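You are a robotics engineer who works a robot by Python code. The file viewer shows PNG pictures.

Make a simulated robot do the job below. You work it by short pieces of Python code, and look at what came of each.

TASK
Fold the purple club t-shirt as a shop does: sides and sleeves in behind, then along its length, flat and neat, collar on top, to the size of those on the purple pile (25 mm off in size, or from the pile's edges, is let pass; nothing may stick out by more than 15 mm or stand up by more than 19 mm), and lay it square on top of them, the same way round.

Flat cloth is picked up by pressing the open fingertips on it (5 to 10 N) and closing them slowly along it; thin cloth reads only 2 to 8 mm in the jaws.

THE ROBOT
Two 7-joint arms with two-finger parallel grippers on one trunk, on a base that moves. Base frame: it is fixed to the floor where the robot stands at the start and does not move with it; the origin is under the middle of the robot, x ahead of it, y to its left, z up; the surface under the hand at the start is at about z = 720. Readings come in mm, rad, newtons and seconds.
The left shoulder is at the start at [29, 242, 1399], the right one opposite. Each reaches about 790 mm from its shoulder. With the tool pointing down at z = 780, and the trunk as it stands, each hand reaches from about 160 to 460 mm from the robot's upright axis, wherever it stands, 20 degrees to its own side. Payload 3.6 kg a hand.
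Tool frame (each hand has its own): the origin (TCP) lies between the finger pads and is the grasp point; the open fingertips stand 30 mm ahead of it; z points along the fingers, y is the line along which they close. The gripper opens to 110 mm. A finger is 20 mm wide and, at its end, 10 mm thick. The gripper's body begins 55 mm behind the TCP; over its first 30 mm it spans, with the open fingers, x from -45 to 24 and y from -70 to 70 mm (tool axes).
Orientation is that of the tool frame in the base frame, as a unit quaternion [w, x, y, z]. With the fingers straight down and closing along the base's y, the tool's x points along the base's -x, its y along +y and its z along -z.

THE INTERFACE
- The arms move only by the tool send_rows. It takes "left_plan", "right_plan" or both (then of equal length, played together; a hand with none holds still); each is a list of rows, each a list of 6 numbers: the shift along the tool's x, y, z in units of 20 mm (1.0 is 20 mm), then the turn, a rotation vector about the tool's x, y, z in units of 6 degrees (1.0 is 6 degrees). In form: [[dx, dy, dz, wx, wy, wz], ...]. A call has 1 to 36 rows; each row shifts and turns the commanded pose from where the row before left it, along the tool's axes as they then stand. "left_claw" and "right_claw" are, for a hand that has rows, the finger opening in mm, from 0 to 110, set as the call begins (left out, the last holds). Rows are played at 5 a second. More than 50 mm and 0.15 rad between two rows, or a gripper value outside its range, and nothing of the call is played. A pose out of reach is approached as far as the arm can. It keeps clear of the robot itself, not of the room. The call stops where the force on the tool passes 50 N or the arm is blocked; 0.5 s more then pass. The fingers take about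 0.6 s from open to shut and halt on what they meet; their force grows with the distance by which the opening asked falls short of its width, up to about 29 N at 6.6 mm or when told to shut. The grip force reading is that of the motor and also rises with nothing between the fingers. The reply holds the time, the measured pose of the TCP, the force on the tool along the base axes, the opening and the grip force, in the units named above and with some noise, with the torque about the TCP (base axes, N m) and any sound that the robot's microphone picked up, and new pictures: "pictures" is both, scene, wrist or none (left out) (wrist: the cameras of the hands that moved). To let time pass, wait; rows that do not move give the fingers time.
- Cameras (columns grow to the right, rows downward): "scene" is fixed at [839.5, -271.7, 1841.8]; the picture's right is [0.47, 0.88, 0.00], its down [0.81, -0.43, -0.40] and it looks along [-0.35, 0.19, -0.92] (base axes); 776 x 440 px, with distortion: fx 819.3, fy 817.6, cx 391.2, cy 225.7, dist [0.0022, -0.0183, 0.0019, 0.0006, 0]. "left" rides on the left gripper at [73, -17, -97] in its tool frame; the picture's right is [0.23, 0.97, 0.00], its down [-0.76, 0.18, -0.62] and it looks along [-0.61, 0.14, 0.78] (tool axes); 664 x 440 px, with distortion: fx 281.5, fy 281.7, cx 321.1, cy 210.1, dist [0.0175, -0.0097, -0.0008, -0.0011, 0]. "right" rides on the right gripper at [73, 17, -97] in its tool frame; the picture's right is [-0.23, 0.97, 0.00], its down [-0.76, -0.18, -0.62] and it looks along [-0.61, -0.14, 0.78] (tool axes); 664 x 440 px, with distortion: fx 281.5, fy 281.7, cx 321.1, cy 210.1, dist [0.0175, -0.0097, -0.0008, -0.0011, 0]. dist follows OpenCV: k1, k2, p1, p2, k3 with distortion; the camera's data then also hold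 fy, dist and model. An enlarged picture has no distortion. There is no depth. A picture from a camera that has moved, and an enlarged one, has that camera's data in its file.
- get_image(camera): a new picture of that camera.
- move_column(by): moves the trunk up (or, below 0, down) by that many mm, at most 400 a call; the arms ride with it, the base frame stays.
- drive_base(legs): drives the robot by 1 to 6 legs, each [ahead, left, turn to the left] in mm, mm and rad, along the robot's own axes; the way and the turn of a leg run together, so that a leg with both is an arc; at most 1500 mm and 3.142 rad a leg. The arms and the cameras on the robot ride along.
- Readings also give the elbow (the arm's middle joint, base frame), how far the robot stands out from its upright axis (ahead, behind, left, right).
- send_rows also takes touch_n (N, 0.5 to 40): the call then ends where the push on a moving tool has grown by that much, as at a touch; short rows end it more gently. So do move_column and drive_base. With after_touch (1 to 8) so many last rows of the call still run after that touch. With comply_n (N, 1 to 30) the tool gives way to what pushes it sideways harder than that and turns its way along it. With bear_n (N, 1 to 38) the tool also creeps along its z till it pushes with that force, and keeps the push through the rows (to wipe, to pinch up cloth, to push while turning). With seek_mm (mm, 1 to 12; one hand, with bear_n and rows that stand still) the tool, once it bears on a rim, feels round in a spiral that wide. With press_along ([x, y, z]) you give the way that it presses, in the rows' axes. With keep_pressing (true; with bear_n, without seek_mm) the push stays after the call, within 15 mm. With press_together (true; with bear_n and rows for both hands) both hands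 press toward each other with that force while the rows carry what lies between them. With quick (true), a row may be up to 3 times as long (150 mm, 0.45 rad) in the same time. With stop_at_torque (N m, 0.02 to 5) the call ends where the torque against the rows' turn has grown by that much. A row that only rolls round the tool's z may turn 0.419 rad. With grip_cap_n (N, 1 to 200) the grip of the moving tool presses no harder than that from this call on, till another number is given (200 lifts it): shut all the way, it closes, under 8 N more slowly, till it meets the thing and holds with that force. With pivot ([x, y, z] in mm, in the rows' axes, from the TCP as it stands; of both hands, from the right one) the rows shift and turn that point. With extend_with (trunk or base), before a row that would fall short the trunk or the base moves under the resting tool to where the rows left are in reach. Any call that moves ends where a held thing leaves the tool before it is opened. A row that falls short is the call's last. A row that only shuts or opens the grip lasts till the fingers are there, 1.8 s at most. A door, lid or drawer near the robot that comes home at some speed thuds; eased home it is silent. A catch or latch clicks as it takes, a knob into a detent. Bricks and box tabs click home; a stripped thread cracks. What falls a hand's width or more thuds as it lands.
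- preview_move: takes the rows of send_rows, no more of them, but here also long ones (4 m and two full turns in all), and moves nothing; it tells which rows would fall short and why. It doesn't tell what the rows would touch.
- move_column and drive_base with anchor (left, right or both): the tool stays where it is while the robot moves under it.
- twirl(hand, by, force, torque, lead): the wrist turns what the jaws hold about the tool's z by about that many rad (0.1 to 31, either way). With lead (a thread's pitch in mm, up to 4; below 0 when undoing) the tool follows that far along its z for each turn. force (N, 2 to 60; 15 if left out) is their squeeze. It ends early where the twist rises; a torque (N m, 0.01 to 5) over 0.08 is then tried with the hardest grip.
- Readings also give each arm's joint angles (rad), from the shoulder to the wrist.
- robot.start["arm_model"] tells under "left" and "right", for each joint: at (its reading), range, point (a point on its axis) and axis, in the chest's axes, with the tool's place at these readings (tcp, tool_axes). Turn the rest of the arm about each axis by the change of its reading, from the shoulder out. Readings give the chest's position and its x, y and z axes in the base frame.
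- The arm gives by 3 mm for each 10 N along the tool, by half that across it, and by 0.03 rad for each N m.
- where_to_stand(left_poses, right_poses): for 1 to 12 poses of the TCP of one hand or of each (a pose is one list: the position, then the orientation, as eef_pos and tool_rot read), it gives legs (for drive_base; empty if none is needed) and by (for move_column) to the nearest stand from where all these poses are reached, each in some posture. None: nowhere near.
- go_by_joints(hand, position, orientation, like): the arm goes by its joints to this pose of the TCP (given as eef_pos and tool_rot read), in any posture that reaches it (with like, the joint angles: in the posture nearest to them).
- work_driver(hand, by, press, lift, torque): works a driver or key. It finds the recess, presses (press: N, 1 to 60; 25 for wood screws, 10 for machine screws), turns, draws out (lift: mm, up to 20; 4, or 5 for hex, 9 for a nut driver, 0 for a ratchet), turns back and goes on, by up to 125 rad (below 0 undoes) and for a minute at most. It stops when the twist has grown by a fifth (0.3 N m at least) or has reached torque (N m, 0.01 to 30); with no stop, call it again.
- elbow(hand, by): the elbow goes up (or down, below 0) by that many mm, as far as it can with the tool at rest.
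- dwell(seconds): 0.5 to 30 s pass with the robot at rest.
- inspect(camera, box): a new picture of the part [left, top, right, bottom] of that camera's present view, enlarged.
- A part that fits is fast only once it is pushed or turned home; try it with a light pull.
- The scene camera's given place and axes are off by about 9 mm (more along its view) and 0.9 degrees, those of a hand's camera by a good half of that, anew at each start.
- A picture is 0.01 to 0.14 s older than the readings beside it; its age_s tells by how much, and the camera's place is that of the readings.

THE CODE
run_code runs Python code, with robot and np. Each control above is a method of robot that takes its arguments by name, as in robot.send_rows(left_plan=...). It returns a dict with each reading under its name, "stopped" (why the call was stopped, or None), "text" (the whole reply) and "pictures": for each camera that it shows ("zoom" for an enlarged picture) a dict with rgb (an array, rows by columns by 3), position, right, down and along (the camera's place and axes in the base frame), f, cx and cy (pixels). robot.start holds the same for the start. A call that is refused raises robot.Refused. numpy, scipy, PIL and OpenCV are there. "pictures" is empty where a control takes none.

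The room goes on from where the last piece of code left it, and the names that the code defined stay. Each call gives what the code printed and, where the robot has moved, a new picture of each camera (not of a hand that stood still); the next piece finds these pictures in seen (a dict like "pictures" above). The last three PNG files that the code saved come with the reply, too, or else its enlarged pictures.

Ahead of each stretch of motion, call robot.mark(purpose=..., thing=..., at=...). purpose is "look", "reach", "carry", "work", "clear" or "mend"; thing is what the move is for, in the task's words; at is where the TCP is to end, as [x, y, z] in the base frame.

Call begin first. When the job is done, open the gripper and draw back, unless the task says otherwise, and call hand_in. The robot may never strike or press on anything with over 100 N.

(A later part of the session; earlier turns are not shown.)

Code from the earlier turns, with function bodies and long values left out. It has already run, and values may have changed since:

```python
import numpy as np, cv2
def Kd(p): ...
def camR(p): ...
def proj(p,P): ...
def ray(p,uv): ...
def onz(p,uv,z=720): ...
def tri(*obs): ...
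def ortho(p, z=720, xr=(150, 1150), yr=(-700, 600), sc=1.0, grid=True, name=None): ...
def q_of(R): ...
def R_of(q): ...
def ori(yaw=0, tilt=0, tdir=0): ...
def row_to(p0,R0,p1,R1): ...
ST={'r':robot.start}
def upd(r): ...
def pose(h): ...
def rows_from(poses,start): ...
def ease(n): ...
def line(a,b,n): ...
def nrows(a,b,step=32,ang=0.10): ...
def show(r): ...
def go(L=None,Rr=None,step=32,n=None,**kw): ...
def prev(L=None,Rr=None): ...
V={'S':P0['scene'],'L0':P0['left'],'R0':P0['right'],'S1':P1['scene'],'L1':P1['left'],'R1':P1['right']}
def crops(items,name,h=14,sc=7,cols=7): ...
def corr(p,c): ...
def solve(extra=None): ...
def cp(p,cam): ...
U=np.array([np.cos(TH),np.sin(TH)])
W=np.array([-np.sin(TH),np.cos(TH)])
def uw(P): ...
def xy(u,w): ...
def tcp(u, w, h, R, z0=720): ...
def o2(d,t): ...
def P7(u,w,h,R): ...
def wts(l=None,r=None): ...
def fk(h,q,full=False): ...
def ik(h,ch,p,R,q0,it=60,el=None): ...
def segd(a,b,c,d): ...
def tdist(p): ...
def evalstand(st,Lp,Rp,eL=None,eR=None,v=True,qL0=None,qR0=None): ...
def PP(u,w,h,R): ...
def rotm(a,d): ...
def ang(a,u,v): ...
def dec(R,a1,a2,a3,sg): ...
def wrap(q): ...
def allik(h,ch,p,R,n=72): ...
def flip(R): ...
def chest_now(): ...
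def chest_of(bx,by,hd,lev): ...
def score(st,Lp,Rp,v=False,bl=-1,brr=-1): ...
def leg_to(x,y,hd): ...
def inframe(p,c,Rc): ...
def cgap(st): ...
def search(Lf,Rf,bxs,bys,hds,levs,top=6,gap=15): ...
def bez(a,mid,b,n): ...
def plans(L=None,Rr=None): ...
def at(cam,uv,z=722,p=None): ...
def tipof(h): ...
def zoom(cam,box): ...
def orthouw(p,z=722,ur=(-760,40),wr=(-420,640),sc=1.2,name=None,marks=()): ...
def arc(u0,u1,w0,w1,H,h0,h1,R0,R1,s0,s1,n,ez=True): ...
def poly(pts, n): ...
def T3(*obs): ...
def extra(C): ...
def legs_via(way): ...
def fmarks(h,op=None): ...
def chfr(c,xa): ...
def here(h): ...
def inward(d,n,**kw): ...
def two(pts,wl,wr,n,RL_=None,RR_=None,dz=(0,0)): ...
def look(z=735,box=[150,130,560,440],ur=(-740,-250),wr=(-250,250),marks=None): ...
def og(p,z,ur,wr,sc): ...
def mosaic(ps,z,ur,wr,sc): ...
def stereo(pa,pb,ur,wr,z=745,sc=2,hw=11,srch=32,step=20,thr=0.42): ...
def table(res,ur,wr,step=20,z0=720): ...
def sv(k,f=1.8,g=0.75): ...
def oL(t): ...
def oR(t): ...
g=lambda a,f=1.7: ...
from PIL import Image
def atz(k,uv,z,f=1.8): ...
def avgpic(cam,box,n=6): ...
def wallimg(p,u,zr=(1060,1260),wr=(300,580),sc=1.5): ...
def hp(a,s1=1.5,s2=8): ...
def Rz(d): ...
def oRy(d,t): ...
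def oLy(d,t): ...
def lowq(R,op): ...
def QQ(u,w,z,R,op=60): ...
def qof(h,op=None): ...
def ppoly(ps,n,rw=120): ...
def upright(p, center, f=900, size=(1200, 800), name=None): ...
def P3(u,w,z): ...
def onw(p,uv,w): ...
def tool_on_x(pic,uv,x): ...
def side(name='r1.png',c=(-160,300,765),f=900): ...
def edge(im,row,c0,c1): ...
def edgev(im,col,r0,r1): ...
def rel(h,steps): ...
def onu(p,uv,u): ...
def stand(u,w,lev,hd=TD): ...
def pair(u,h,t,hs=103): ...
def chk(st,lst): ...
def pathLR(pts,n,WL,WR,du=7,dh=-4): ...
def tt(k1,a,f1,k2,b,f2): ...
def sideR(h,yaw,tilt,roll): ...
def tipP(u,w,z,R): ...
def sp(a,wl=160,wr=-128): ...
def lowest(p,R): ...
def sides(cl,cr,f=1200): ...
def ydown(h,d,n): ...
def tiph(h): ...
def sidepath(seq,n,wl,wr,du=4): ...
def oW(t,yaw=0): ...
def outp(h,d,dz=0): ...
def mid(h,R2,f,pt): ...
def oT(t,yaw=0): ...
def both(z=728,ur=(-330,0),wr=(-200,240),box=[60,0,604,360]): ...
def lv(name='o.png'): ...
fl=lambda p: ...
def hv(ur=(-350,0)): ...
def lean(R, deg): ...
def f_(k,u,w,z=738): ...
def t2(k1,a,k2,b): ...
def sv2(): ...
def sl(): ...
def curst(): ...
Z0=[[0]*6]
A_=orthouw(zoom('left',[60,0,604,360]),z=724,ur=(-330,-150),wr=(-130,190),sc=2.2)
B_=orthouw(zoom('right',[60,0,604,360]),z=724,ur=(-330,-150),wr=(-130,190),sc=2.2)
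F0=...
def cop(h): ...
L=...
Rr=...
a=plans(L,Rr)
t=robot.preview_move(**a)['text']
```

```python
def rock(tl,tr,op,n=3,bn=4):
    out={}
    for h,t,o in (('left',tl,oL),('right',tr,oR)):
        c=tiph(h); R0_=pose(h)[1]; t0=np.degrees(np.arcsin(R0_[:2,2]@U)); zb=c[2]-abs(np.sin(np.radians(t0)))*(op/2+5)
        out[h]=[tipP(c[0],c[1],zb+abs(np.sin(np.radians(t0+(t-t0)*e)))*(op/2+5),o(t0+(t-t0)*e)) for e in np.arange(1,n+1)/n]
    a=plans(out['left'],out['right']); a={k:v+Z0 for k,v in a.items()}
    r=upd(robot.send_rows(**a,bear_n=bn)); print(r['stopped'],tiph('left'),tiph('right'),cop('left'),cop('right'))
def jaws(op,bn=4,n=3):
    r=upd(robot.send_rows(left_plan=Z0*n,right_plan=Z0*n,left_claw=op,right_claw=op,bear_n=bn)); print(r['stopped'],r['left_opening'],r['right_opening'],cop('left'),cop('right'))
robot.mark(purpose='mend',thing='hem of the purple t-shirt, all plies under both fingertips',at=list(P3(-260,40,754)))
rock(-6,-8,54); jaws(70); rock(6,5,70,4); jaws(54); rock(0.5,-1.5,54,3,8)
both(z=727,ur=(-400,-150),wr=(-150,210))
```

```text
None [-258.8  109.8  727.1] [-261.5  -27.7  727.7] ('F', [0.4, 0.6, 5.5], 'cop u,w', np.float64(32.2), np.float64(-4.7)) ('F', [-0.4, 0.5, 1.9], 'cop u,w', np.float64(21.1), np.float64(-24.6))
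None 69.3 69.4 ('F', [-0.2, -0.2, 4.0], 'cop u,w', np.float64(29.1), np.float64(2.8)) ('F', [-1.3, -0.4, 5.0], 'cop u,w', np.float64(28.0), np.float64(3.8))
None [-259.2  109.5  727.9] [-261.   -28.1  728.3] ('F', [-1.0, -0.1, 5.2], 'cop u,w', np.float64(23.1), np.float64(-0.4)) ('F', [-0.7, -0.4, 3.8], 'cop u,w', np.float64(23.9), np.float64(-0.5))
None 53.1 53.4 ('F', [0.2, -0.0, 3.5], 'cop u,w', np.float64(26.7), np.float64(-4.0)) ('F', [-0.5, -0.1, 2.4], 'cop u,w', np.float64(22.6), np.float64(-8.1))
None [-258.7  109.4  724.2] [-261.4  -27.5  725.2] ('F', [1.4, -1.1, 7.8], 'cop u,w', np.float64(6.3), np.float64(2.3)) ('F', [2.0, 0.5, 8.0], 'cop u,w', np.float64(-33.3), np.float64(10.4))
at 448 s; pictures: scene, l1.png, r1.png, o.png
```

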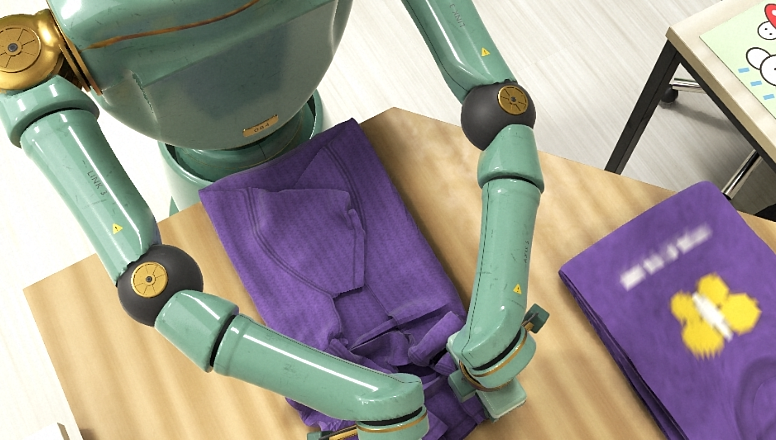

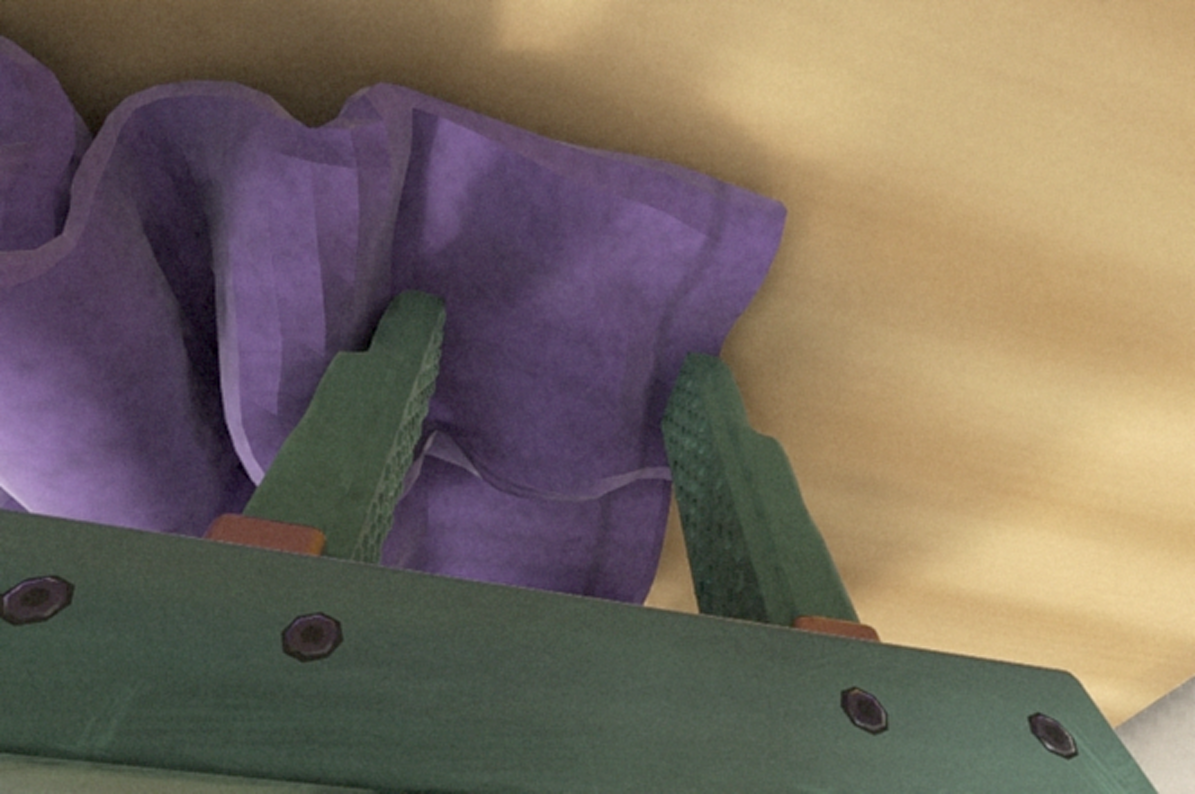

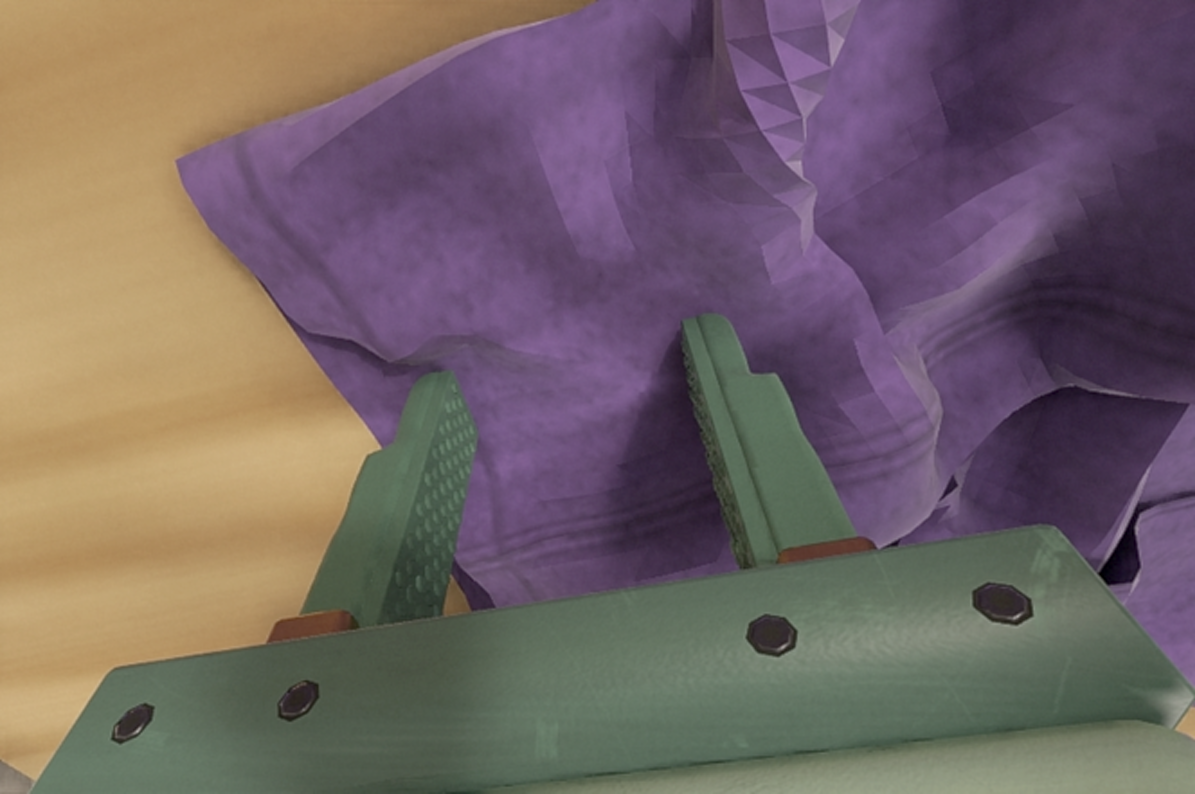

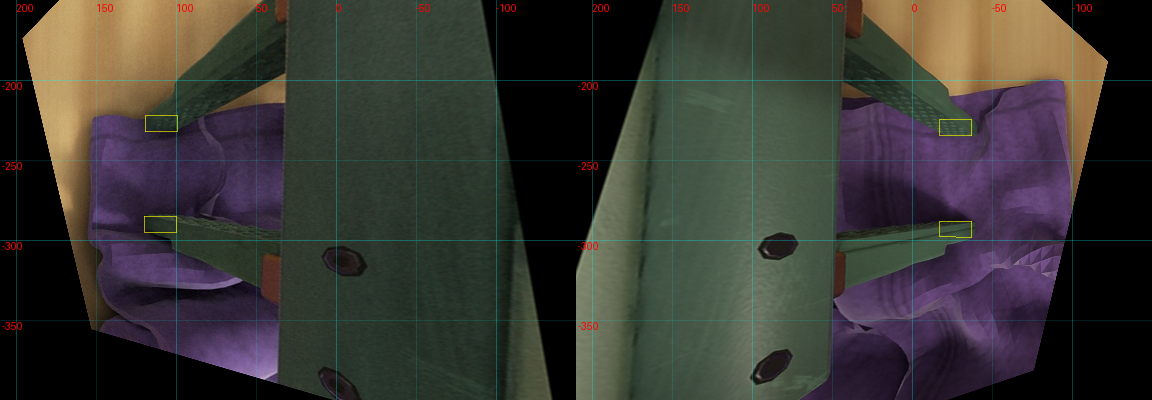

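```python
for t_ in (-6,0,6):
    R_=oL(t_); print(t_,np.round(R_[:,2],3),np.round(R_[:,1],3),np.degrees(np.arcsin(R_[:2,2]@U)))
for h in ('left','right'):
    R_=pose(h)[1]; print(h,np.degrees(np.arcsin(R_[:2,2]@U)).round(2),np.degrees(np.arcsin(R_[:2,2]@W)).round(2),ST['r'][h+'_ft_torque'],ST['r'][h+'_wrist_force'],F0[h])
print(ST['r']['text'])
```

```text
-6 [-0.104 -0.004 -0.995] [ 0.994  0.043 -0.105] -6.000000000000001
0 [ 0.  0. -1.] [0.999 0.043 0.   ] 0.0
6 [ 0.104  0.004 -0.995] [0.994 0.043 0.105] 6.000000000000001
left 0.73 0.06 [-0.11, -0.06, 0.0] [1.6, -0.2, 7.6] (array([ 0.2,  0.8, -0.2]), array([-0.1 ,  0.03,  0.  ]))
right -1.78 0.04 [0.11, 0.24, -0.02] [2.3, 0.5, 8.1] (array([ 0.3, -0.1,  0.1]), array([0.02, 0.03, 0.  ]))
t: 447.6
left_eef_pos: [670.2, -72.7, 754.2]
left_tool_rot: [0.004, 0.693, 0.721, 0.005]
left_wrist_force: [1.6, -0.2, 7.6]
left_ft_torque: [-0.11, -0.06, 0.0]
left_opening: 53.1
left_grip_force: 0.7
left_joint angles: [1.66, 0.051, -1.335, 0.763, 1.836, -1.871, -0.297]
left_elbow: [419.9, 76.1, 958.9]
right_eef_pos: [674.6, -209.5, 755.2]
right_tool_rot: [0.011, 0.722, -0.692, -0.011]
right_wrist_force: [2.3, 0.5, 8.1]
right_ft_torque: [0.11, 0.24, -0.02]
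right_opening: 53.4
right_grip_force: 0.0
right_joint angles: [1.719, 0.03, -1.48, 0.691, 1.991, -1.833, -0.326]
right_elbow: [445.0, -374.0, 973.9]
left joints allow a turn about the tool's z of: [2.618, -3.316]
right joints allow a turn about the tool's z of: [3.491, -2.618]
trunk travel left (down, up): [-145.0, 618.0]
robot x, y, heading: [-5.4, -174.4, 0.047]
stands out: [740.0, 310.0, 300.0, 300.0]
chest position: [106.9, -168.5, 1031.6]
chest axes: [[0.9467, 0.0461, -0.3188], [-0.0487, 0.9988, -0.0001], [0.3184, 0.0156, 0.9478]]
at 448 s; pictures: none, as the robot has not moved
```

```python
robot.mark(purpose='work',thing='hem of the purple t-shirt, pinched up',at=list(P3(-262,40,790)))
r=upd(robot.send_rows(left_plan=Z0*8,right_plan=Z0*8,left_claw=0,right_claw=0,grip_cap_n=25,bear_n=9)); print(r['stopped'],r['left_opening'],r['right_opening'],r['left_wrist_force'],r['right_wrist_force'])
def closeup():
    V['l1']=avgpic('left',[200,60,460,232],3); V['l1']['rgb']=V['l1']['rgb'].astype(np.uint8); V['r1']=avgpic('right',[170,50,430,222],3); V['r1']['rgb']=V['r1']['rgb'].astype(np.uint8)
    for k in ('l1','r1'): Image.fromarray(cv2.resize((255*(V[k]['rgb'][::-1,::-1]/255.)**0.6).astype(np.uint8),None,fx=1.6,fy=1.6,interpolation=cv2.INTER_CUBIC)).save(k+'.png')
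closeup()
```

```text
None 6.7 3.8 [-1.3, 0.5, 8.7] [-0.6, -0.4, 9.0]
at 451 s; pictures: scene, right, left, l1.png, r1.png
```

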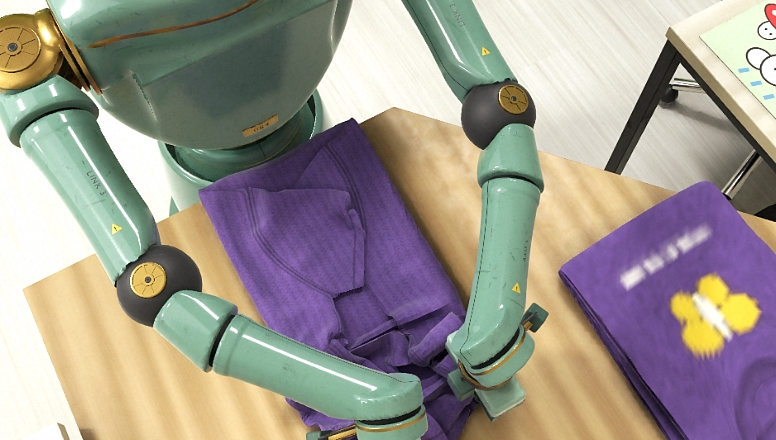

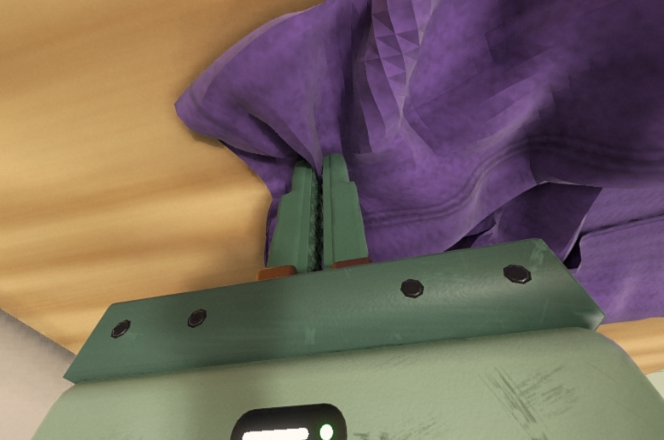

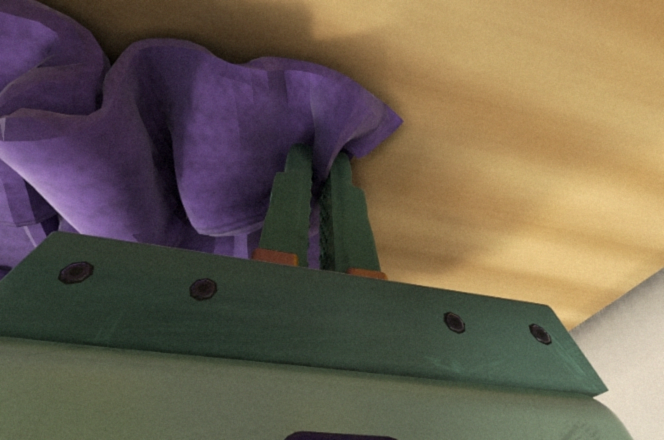

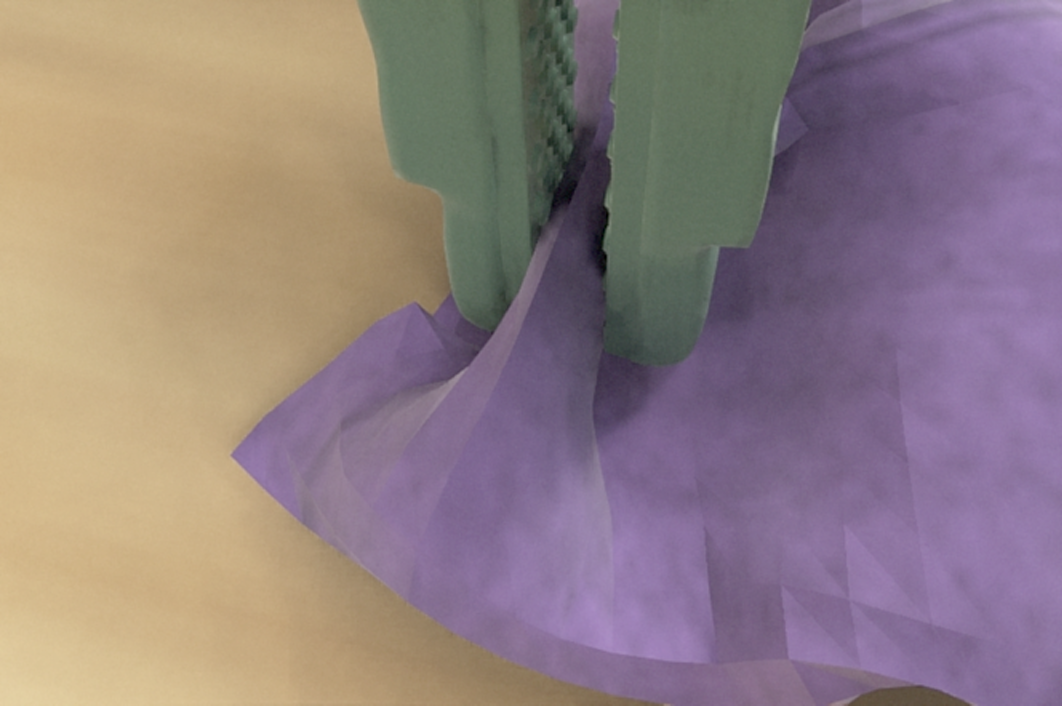

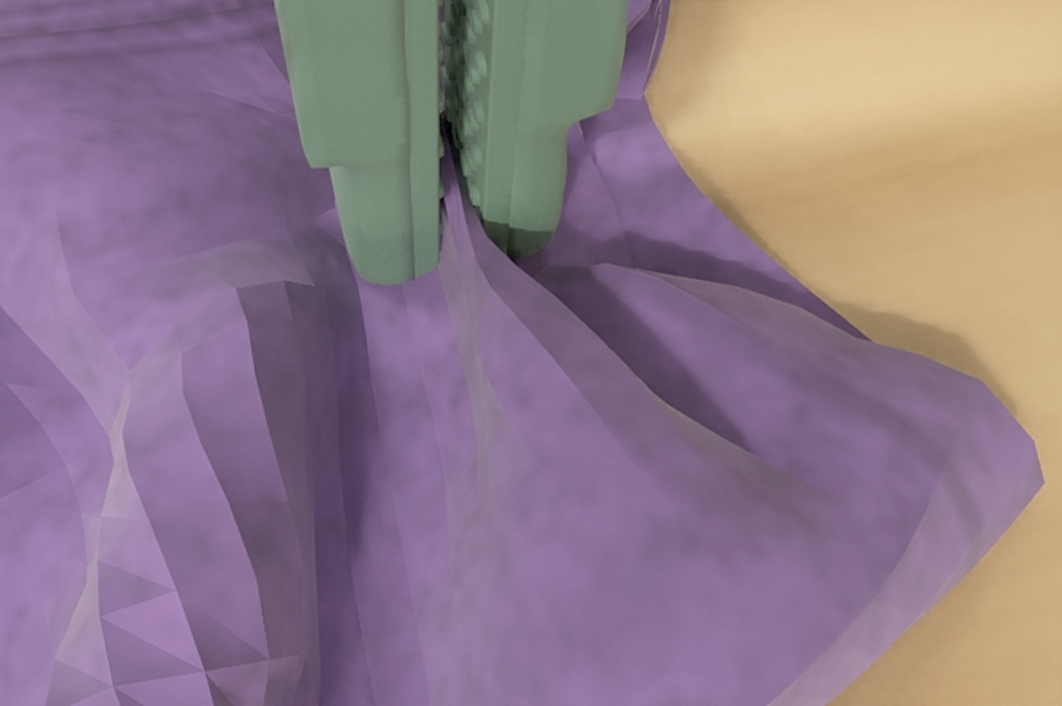

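```python
L=poly([here('left'),(-260,109,25,oL(0.3)),(-264,110,55,oL(0.3))],6); Rr=poly([here('right'),(-262,-28,25,oR(0.3)),(-266,-29,55,oR(0.3))],6)
a=plans(L,Rr); t=robot.preview_move(**a)['text']; print(t[:300])
r=upd(robot.send_rows(**a)); print(r['stopped'],tiph('left'),tiph('right'),r['left_opening'],r['right_opening'],r['left_wrist_force'],r['right_wrist_force'])
closeup()
```

```text
every row is in reach
None [-262.6  111.1  769.7] [-265.7  -29.2  770.4] 6.6 3.7 [0.2, 0.7, -0.5] [0.8, -0.3, 0.1]
at 454 s; pictures: scene, right, left, l1.png, r1.png
```

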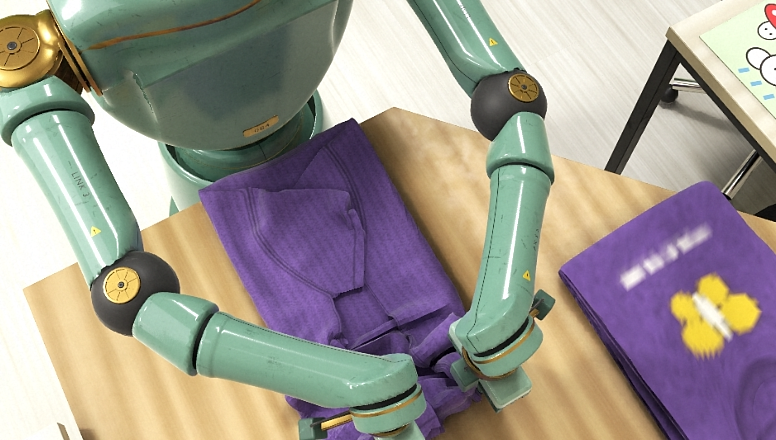

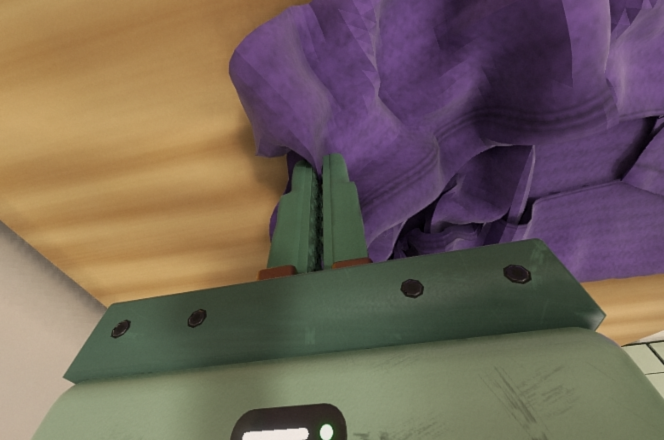

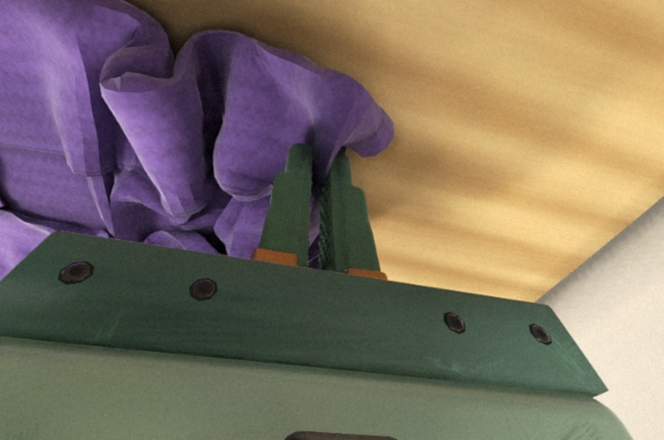

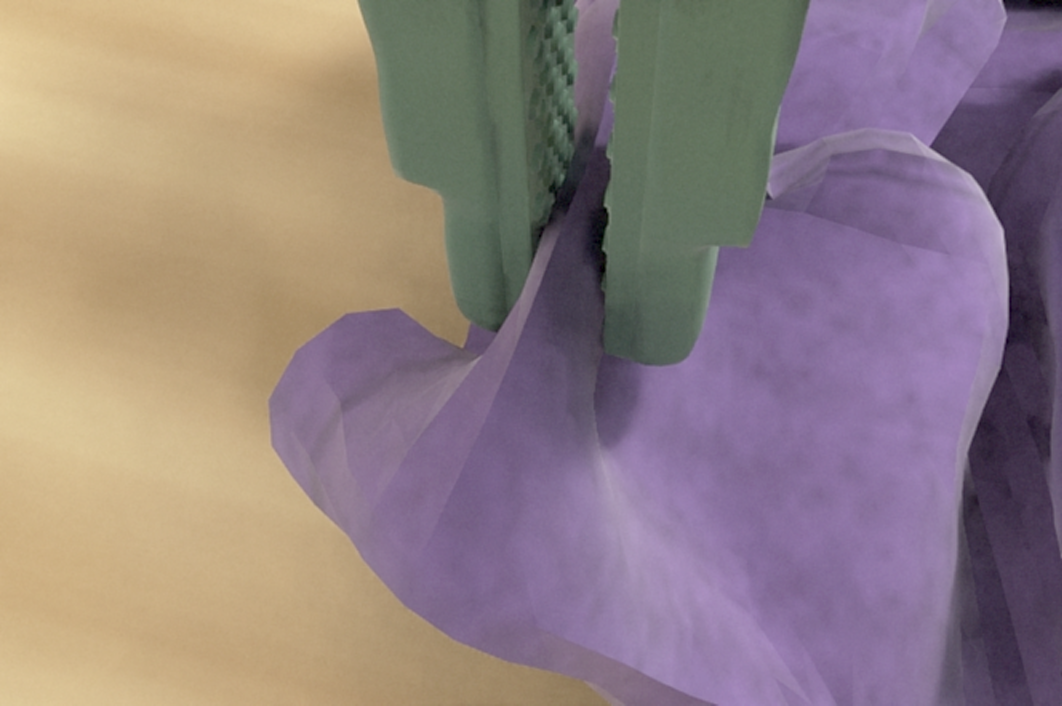

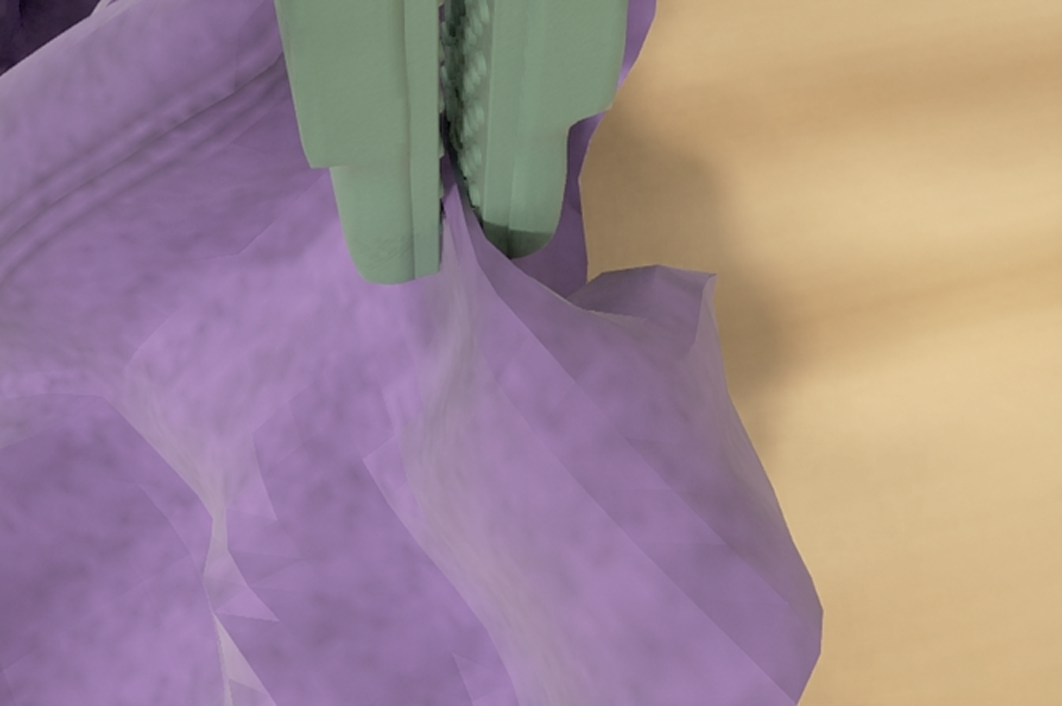

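```python
def pr(u,z,t,wl=110,wr=-29): return tipP(u,wl,z,oL(t)),tipP(u+4,wr,z+1,oR(t))
land=[pr(-540,885,28),pr(-620,815,42),pr(-660,748,50)]
comb=[pr(-600,742,25,120,-60),pr(-745,738,25,120,-60)]
grip=[pr(-790,715,90,135,-72),pr(-716,715,90,135,-72),pr(-716,730,80,135,-72)]
lift=[pr(-700,860,55,135,-72),pr(-600,1000,25,135,-72),pr(-520,1110,15,135,-72)]
for lev in (-150,-250,-370,-450):
    for ub in (-1150,-1200,-1260,-1320,-1380):
        st=stand(ub,37,lev)
        print(lev,ub,[round(score(st,[p[0] for p in g],[p[1] for p in g],bl=0,brr=0),2) for g in (land,comb,grip,lift)])
```

```text
-150 -1150 [0.13, 0.71, 1.03, 1.1]
-150 -1200 [0.13, 0.71, 0.52, 0.56]
-150 -1260 [-9, -9, -9, -9]
-150 -1320 [-9, -9, -9, -9]
-150 -1380 [-9, -9, -9, -9]
-250 -1150 [0.13, 0.71, -0.37, 1.1]
-250 -1200 [0.13, 0.71, 1.1, 0.74]
-250 -1260 [0.13, 0.71, 1.1, -9]
-250 -1320 [-9, 0.24, 1.1, -9]
-250 -1380 [-9, -9, 0.92, -9]
-370 -1150 [0.13, 0.71, -9, -9]
-370 -1200 [0.13, 0.71, -9, -9]
-370 -1260 [0.13, 0.71, -9, -9]
-370 -1320 [0.13, 0.71, 0.59, -9]
-370 -1380 [-9, 0.67, 1.1, -9]
-450 -1150 [-9, -9, -9, -9]
-450 -1200 [0.13, 0.71, -9, -9]
-450 -1260 [0.13, 0.71, -9, -9]
-450 -1320 [0.13, 0.71, -9, -9]
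-450 -1380 [-9, 0.71, 0.52, -9]
at 454 s; pictures: none, as the robot has not moved
```

```python
robot.mark(purpose='work',thing='fold the purple t-shirt along its length',at=list(P3(-660,45,770)))
L=poly([here('left'),(-272,111,110,oL(3)),(-296,112,160,oL(9)),(-330,113,172,oL(15))],14)
Rr=poly([here('right'),(-270,-29,105,oR(3)),(-288,-28,152,oR(9)),(-318,-27,165,oR(15))],14)
a=plans(L,Rr); t=robot.preview_move(**a)['text']; print(t[:300])
if 'every row is in reach' in t:
    r=upd(robot.send_rows(**a)); print(r['stopped'],tiph('left'),tiph('right'),r['left_opening'],r['right_opening'],r['left_wrist_force'],r['right_wrist_force'])
    zs=look(z=728,box=[150,60,640,440],ur=(-770,-200),wr=(-220,280),marks=[[(-720,162),(-50,162)],[(-720,-106),(-50,-106)]])
```

```text
every row is in reach
None [-330.3  112.6  893.2] [-318.2  -27.   886.6] 6.6 3.7 [0.3, 0.6, -0.2] [0.4, 0.1, -0.3]
at 457 s; pictures: scene, right, left, o.png, z.png
```

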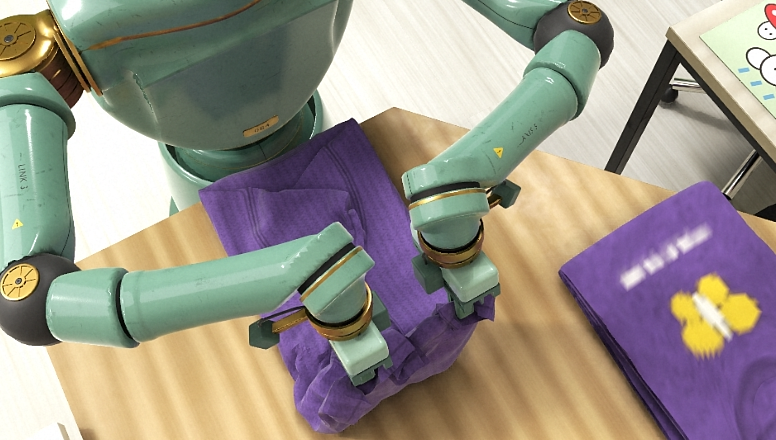

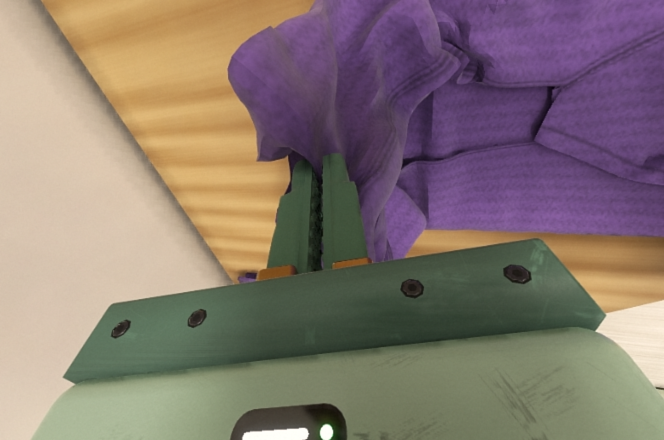

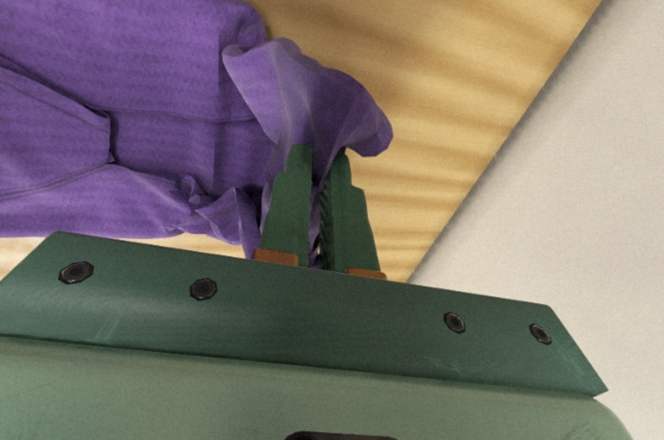

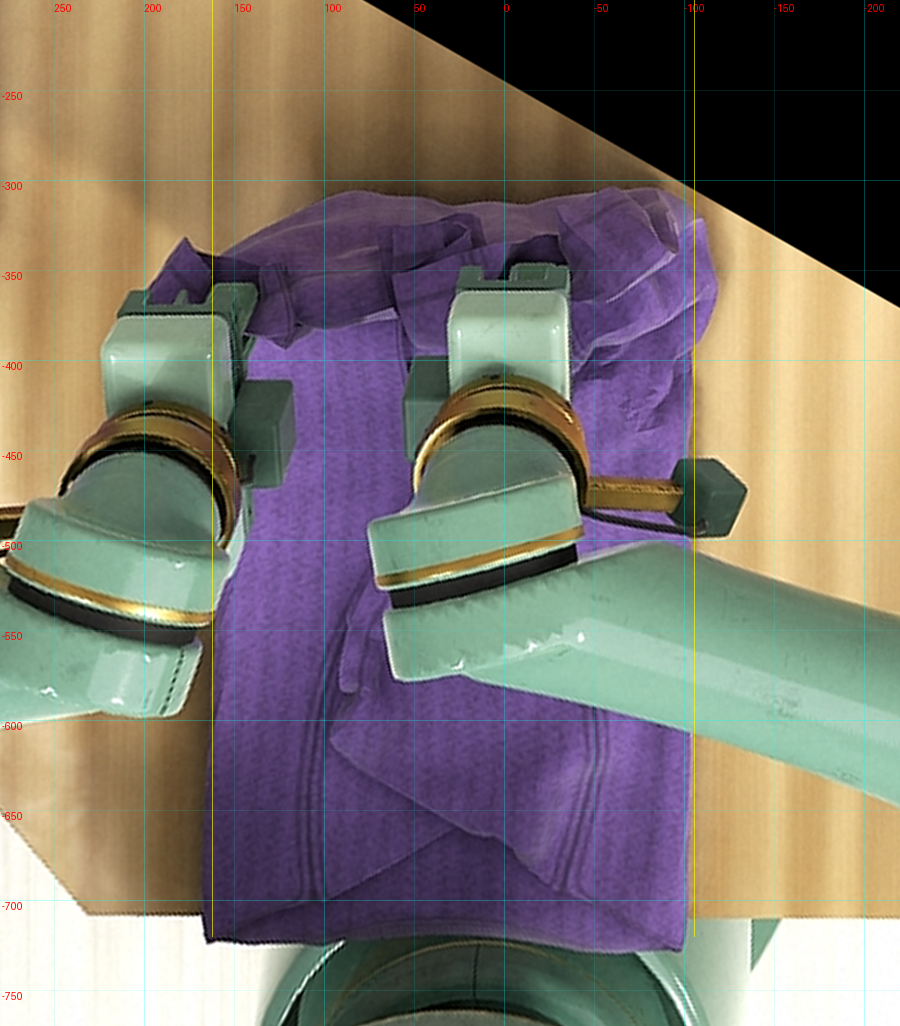

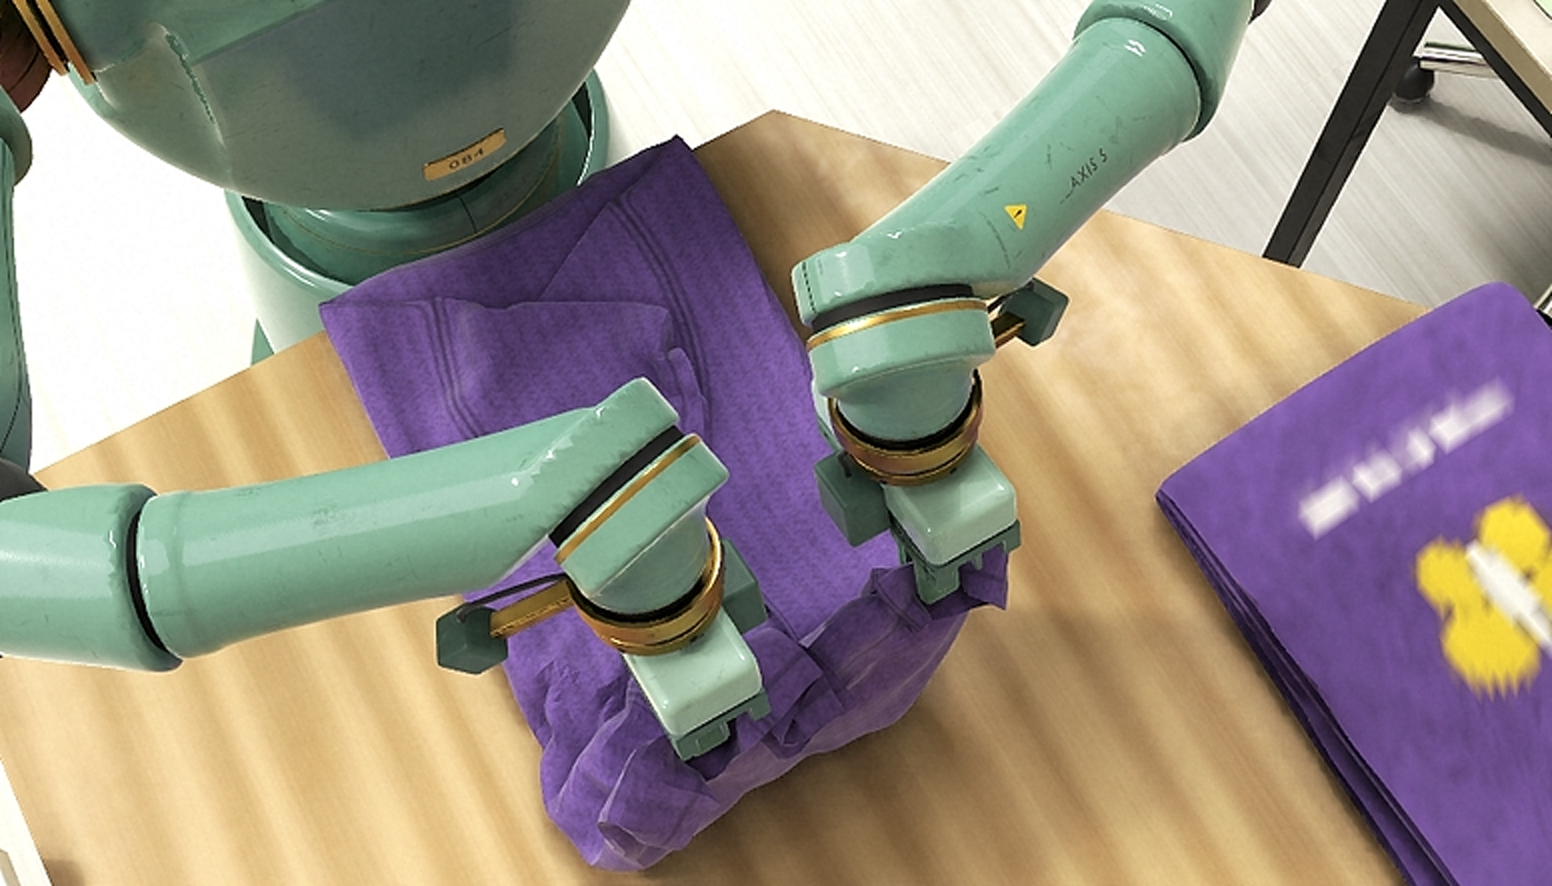

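```python
def big(bl=[0,0,400,265],br=[230,0,630,265],g=0.7):
    V['l1']=avgpic('left',bl,3); V['l1']['rgb']=V['l1']['rgb'].astype(np.uint8); V['r1']=avgpic('right',br,3); V['r1']['rgb']=V['r1']['rgb'].astype(np.uint8)
    for k in ('l1','r1'): Image.fromarray(cv2.resize((255*(V[k]['rgb'][::-1,::-1]/255.)**g).astype(np.uint8),None,fx=1.8,fy=1.8,interpolation=cv2.INTER_CUBIC)).save(k+'.png')
big()
```

```text
at 457 s; pictures: l1.png, r1.png
```

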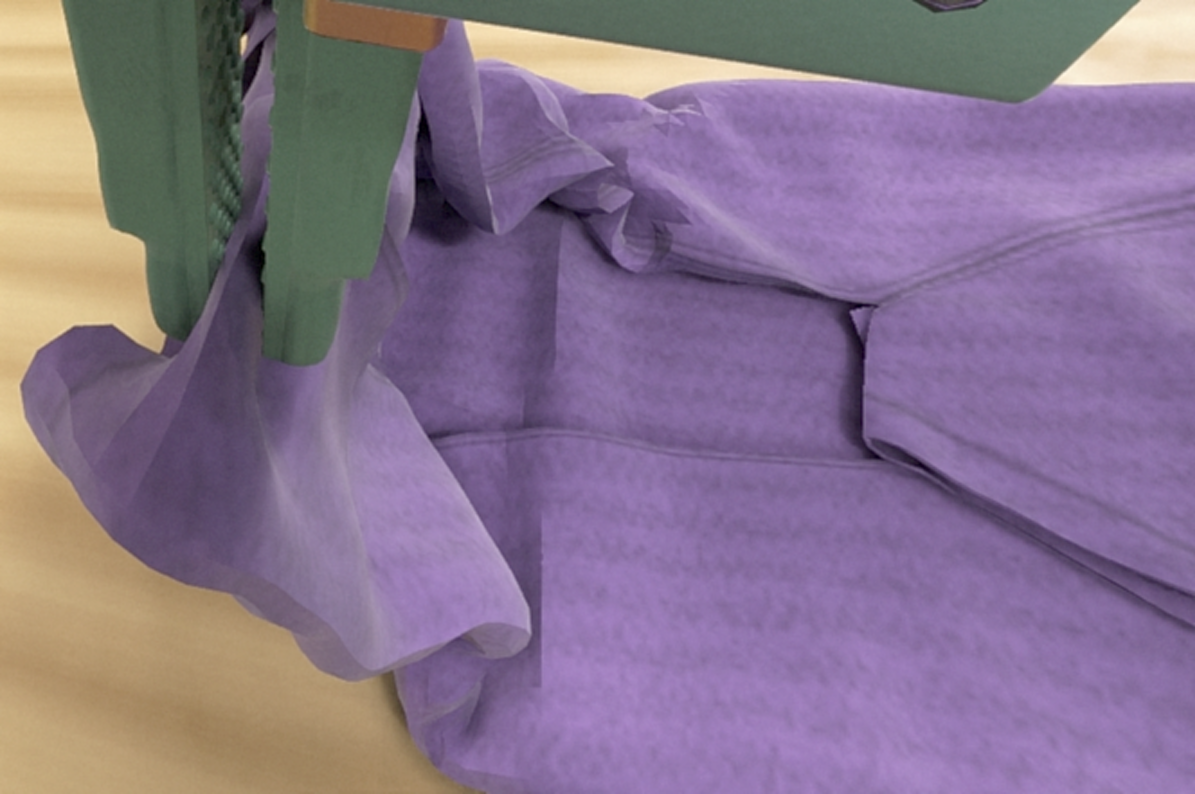

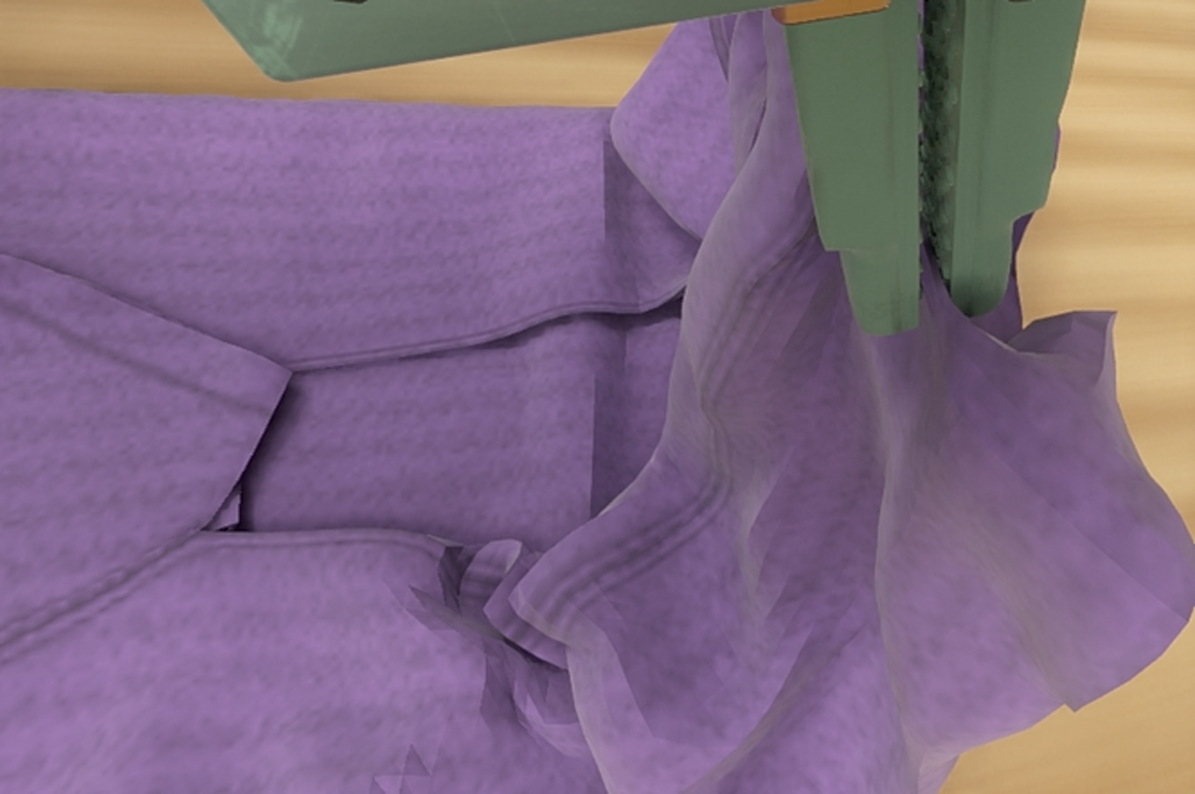

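```python
L=poly([here('left'),(-340,113,245,oL(15)),(-365,114,312,oL(15))],12)
Rr=poly([here('right'),(-332,-27,240,oR(15)),(-359,-27,306,oR(15))],12)
a=plans(L,Rr); t=robot.preview_move(**a)['text']; print(t[:300])
if 'every row is in reach' in t:
    r=upd(robot.send_rows(**a)); print(r['stopped'],tiph('left'),tiph('right'),r['left_opening'],r['right_opening'],r['left_wrist_force'],r['right_wrist_force'])
    big([100,0,500,265],[170,0,570,265])
    zs=zoom('scene',[150,60,640,440]); Image.fromarray(cv2.resize(zs['rgb'],None,fx=2,fy=2,interpolation=cv2.INTER_CUBIC)).save('z.png')
```

```text
every row is in reach
None [-365.1  114.6 1033.3] [-358.7  -26.  1026.8] 6.6 3.7 [0.2, 0.4, -0.5] [0.0, 0.1, -0.4]
at 461 s; pictures: scene, right, left, l1.png, r1.png, z.png
```

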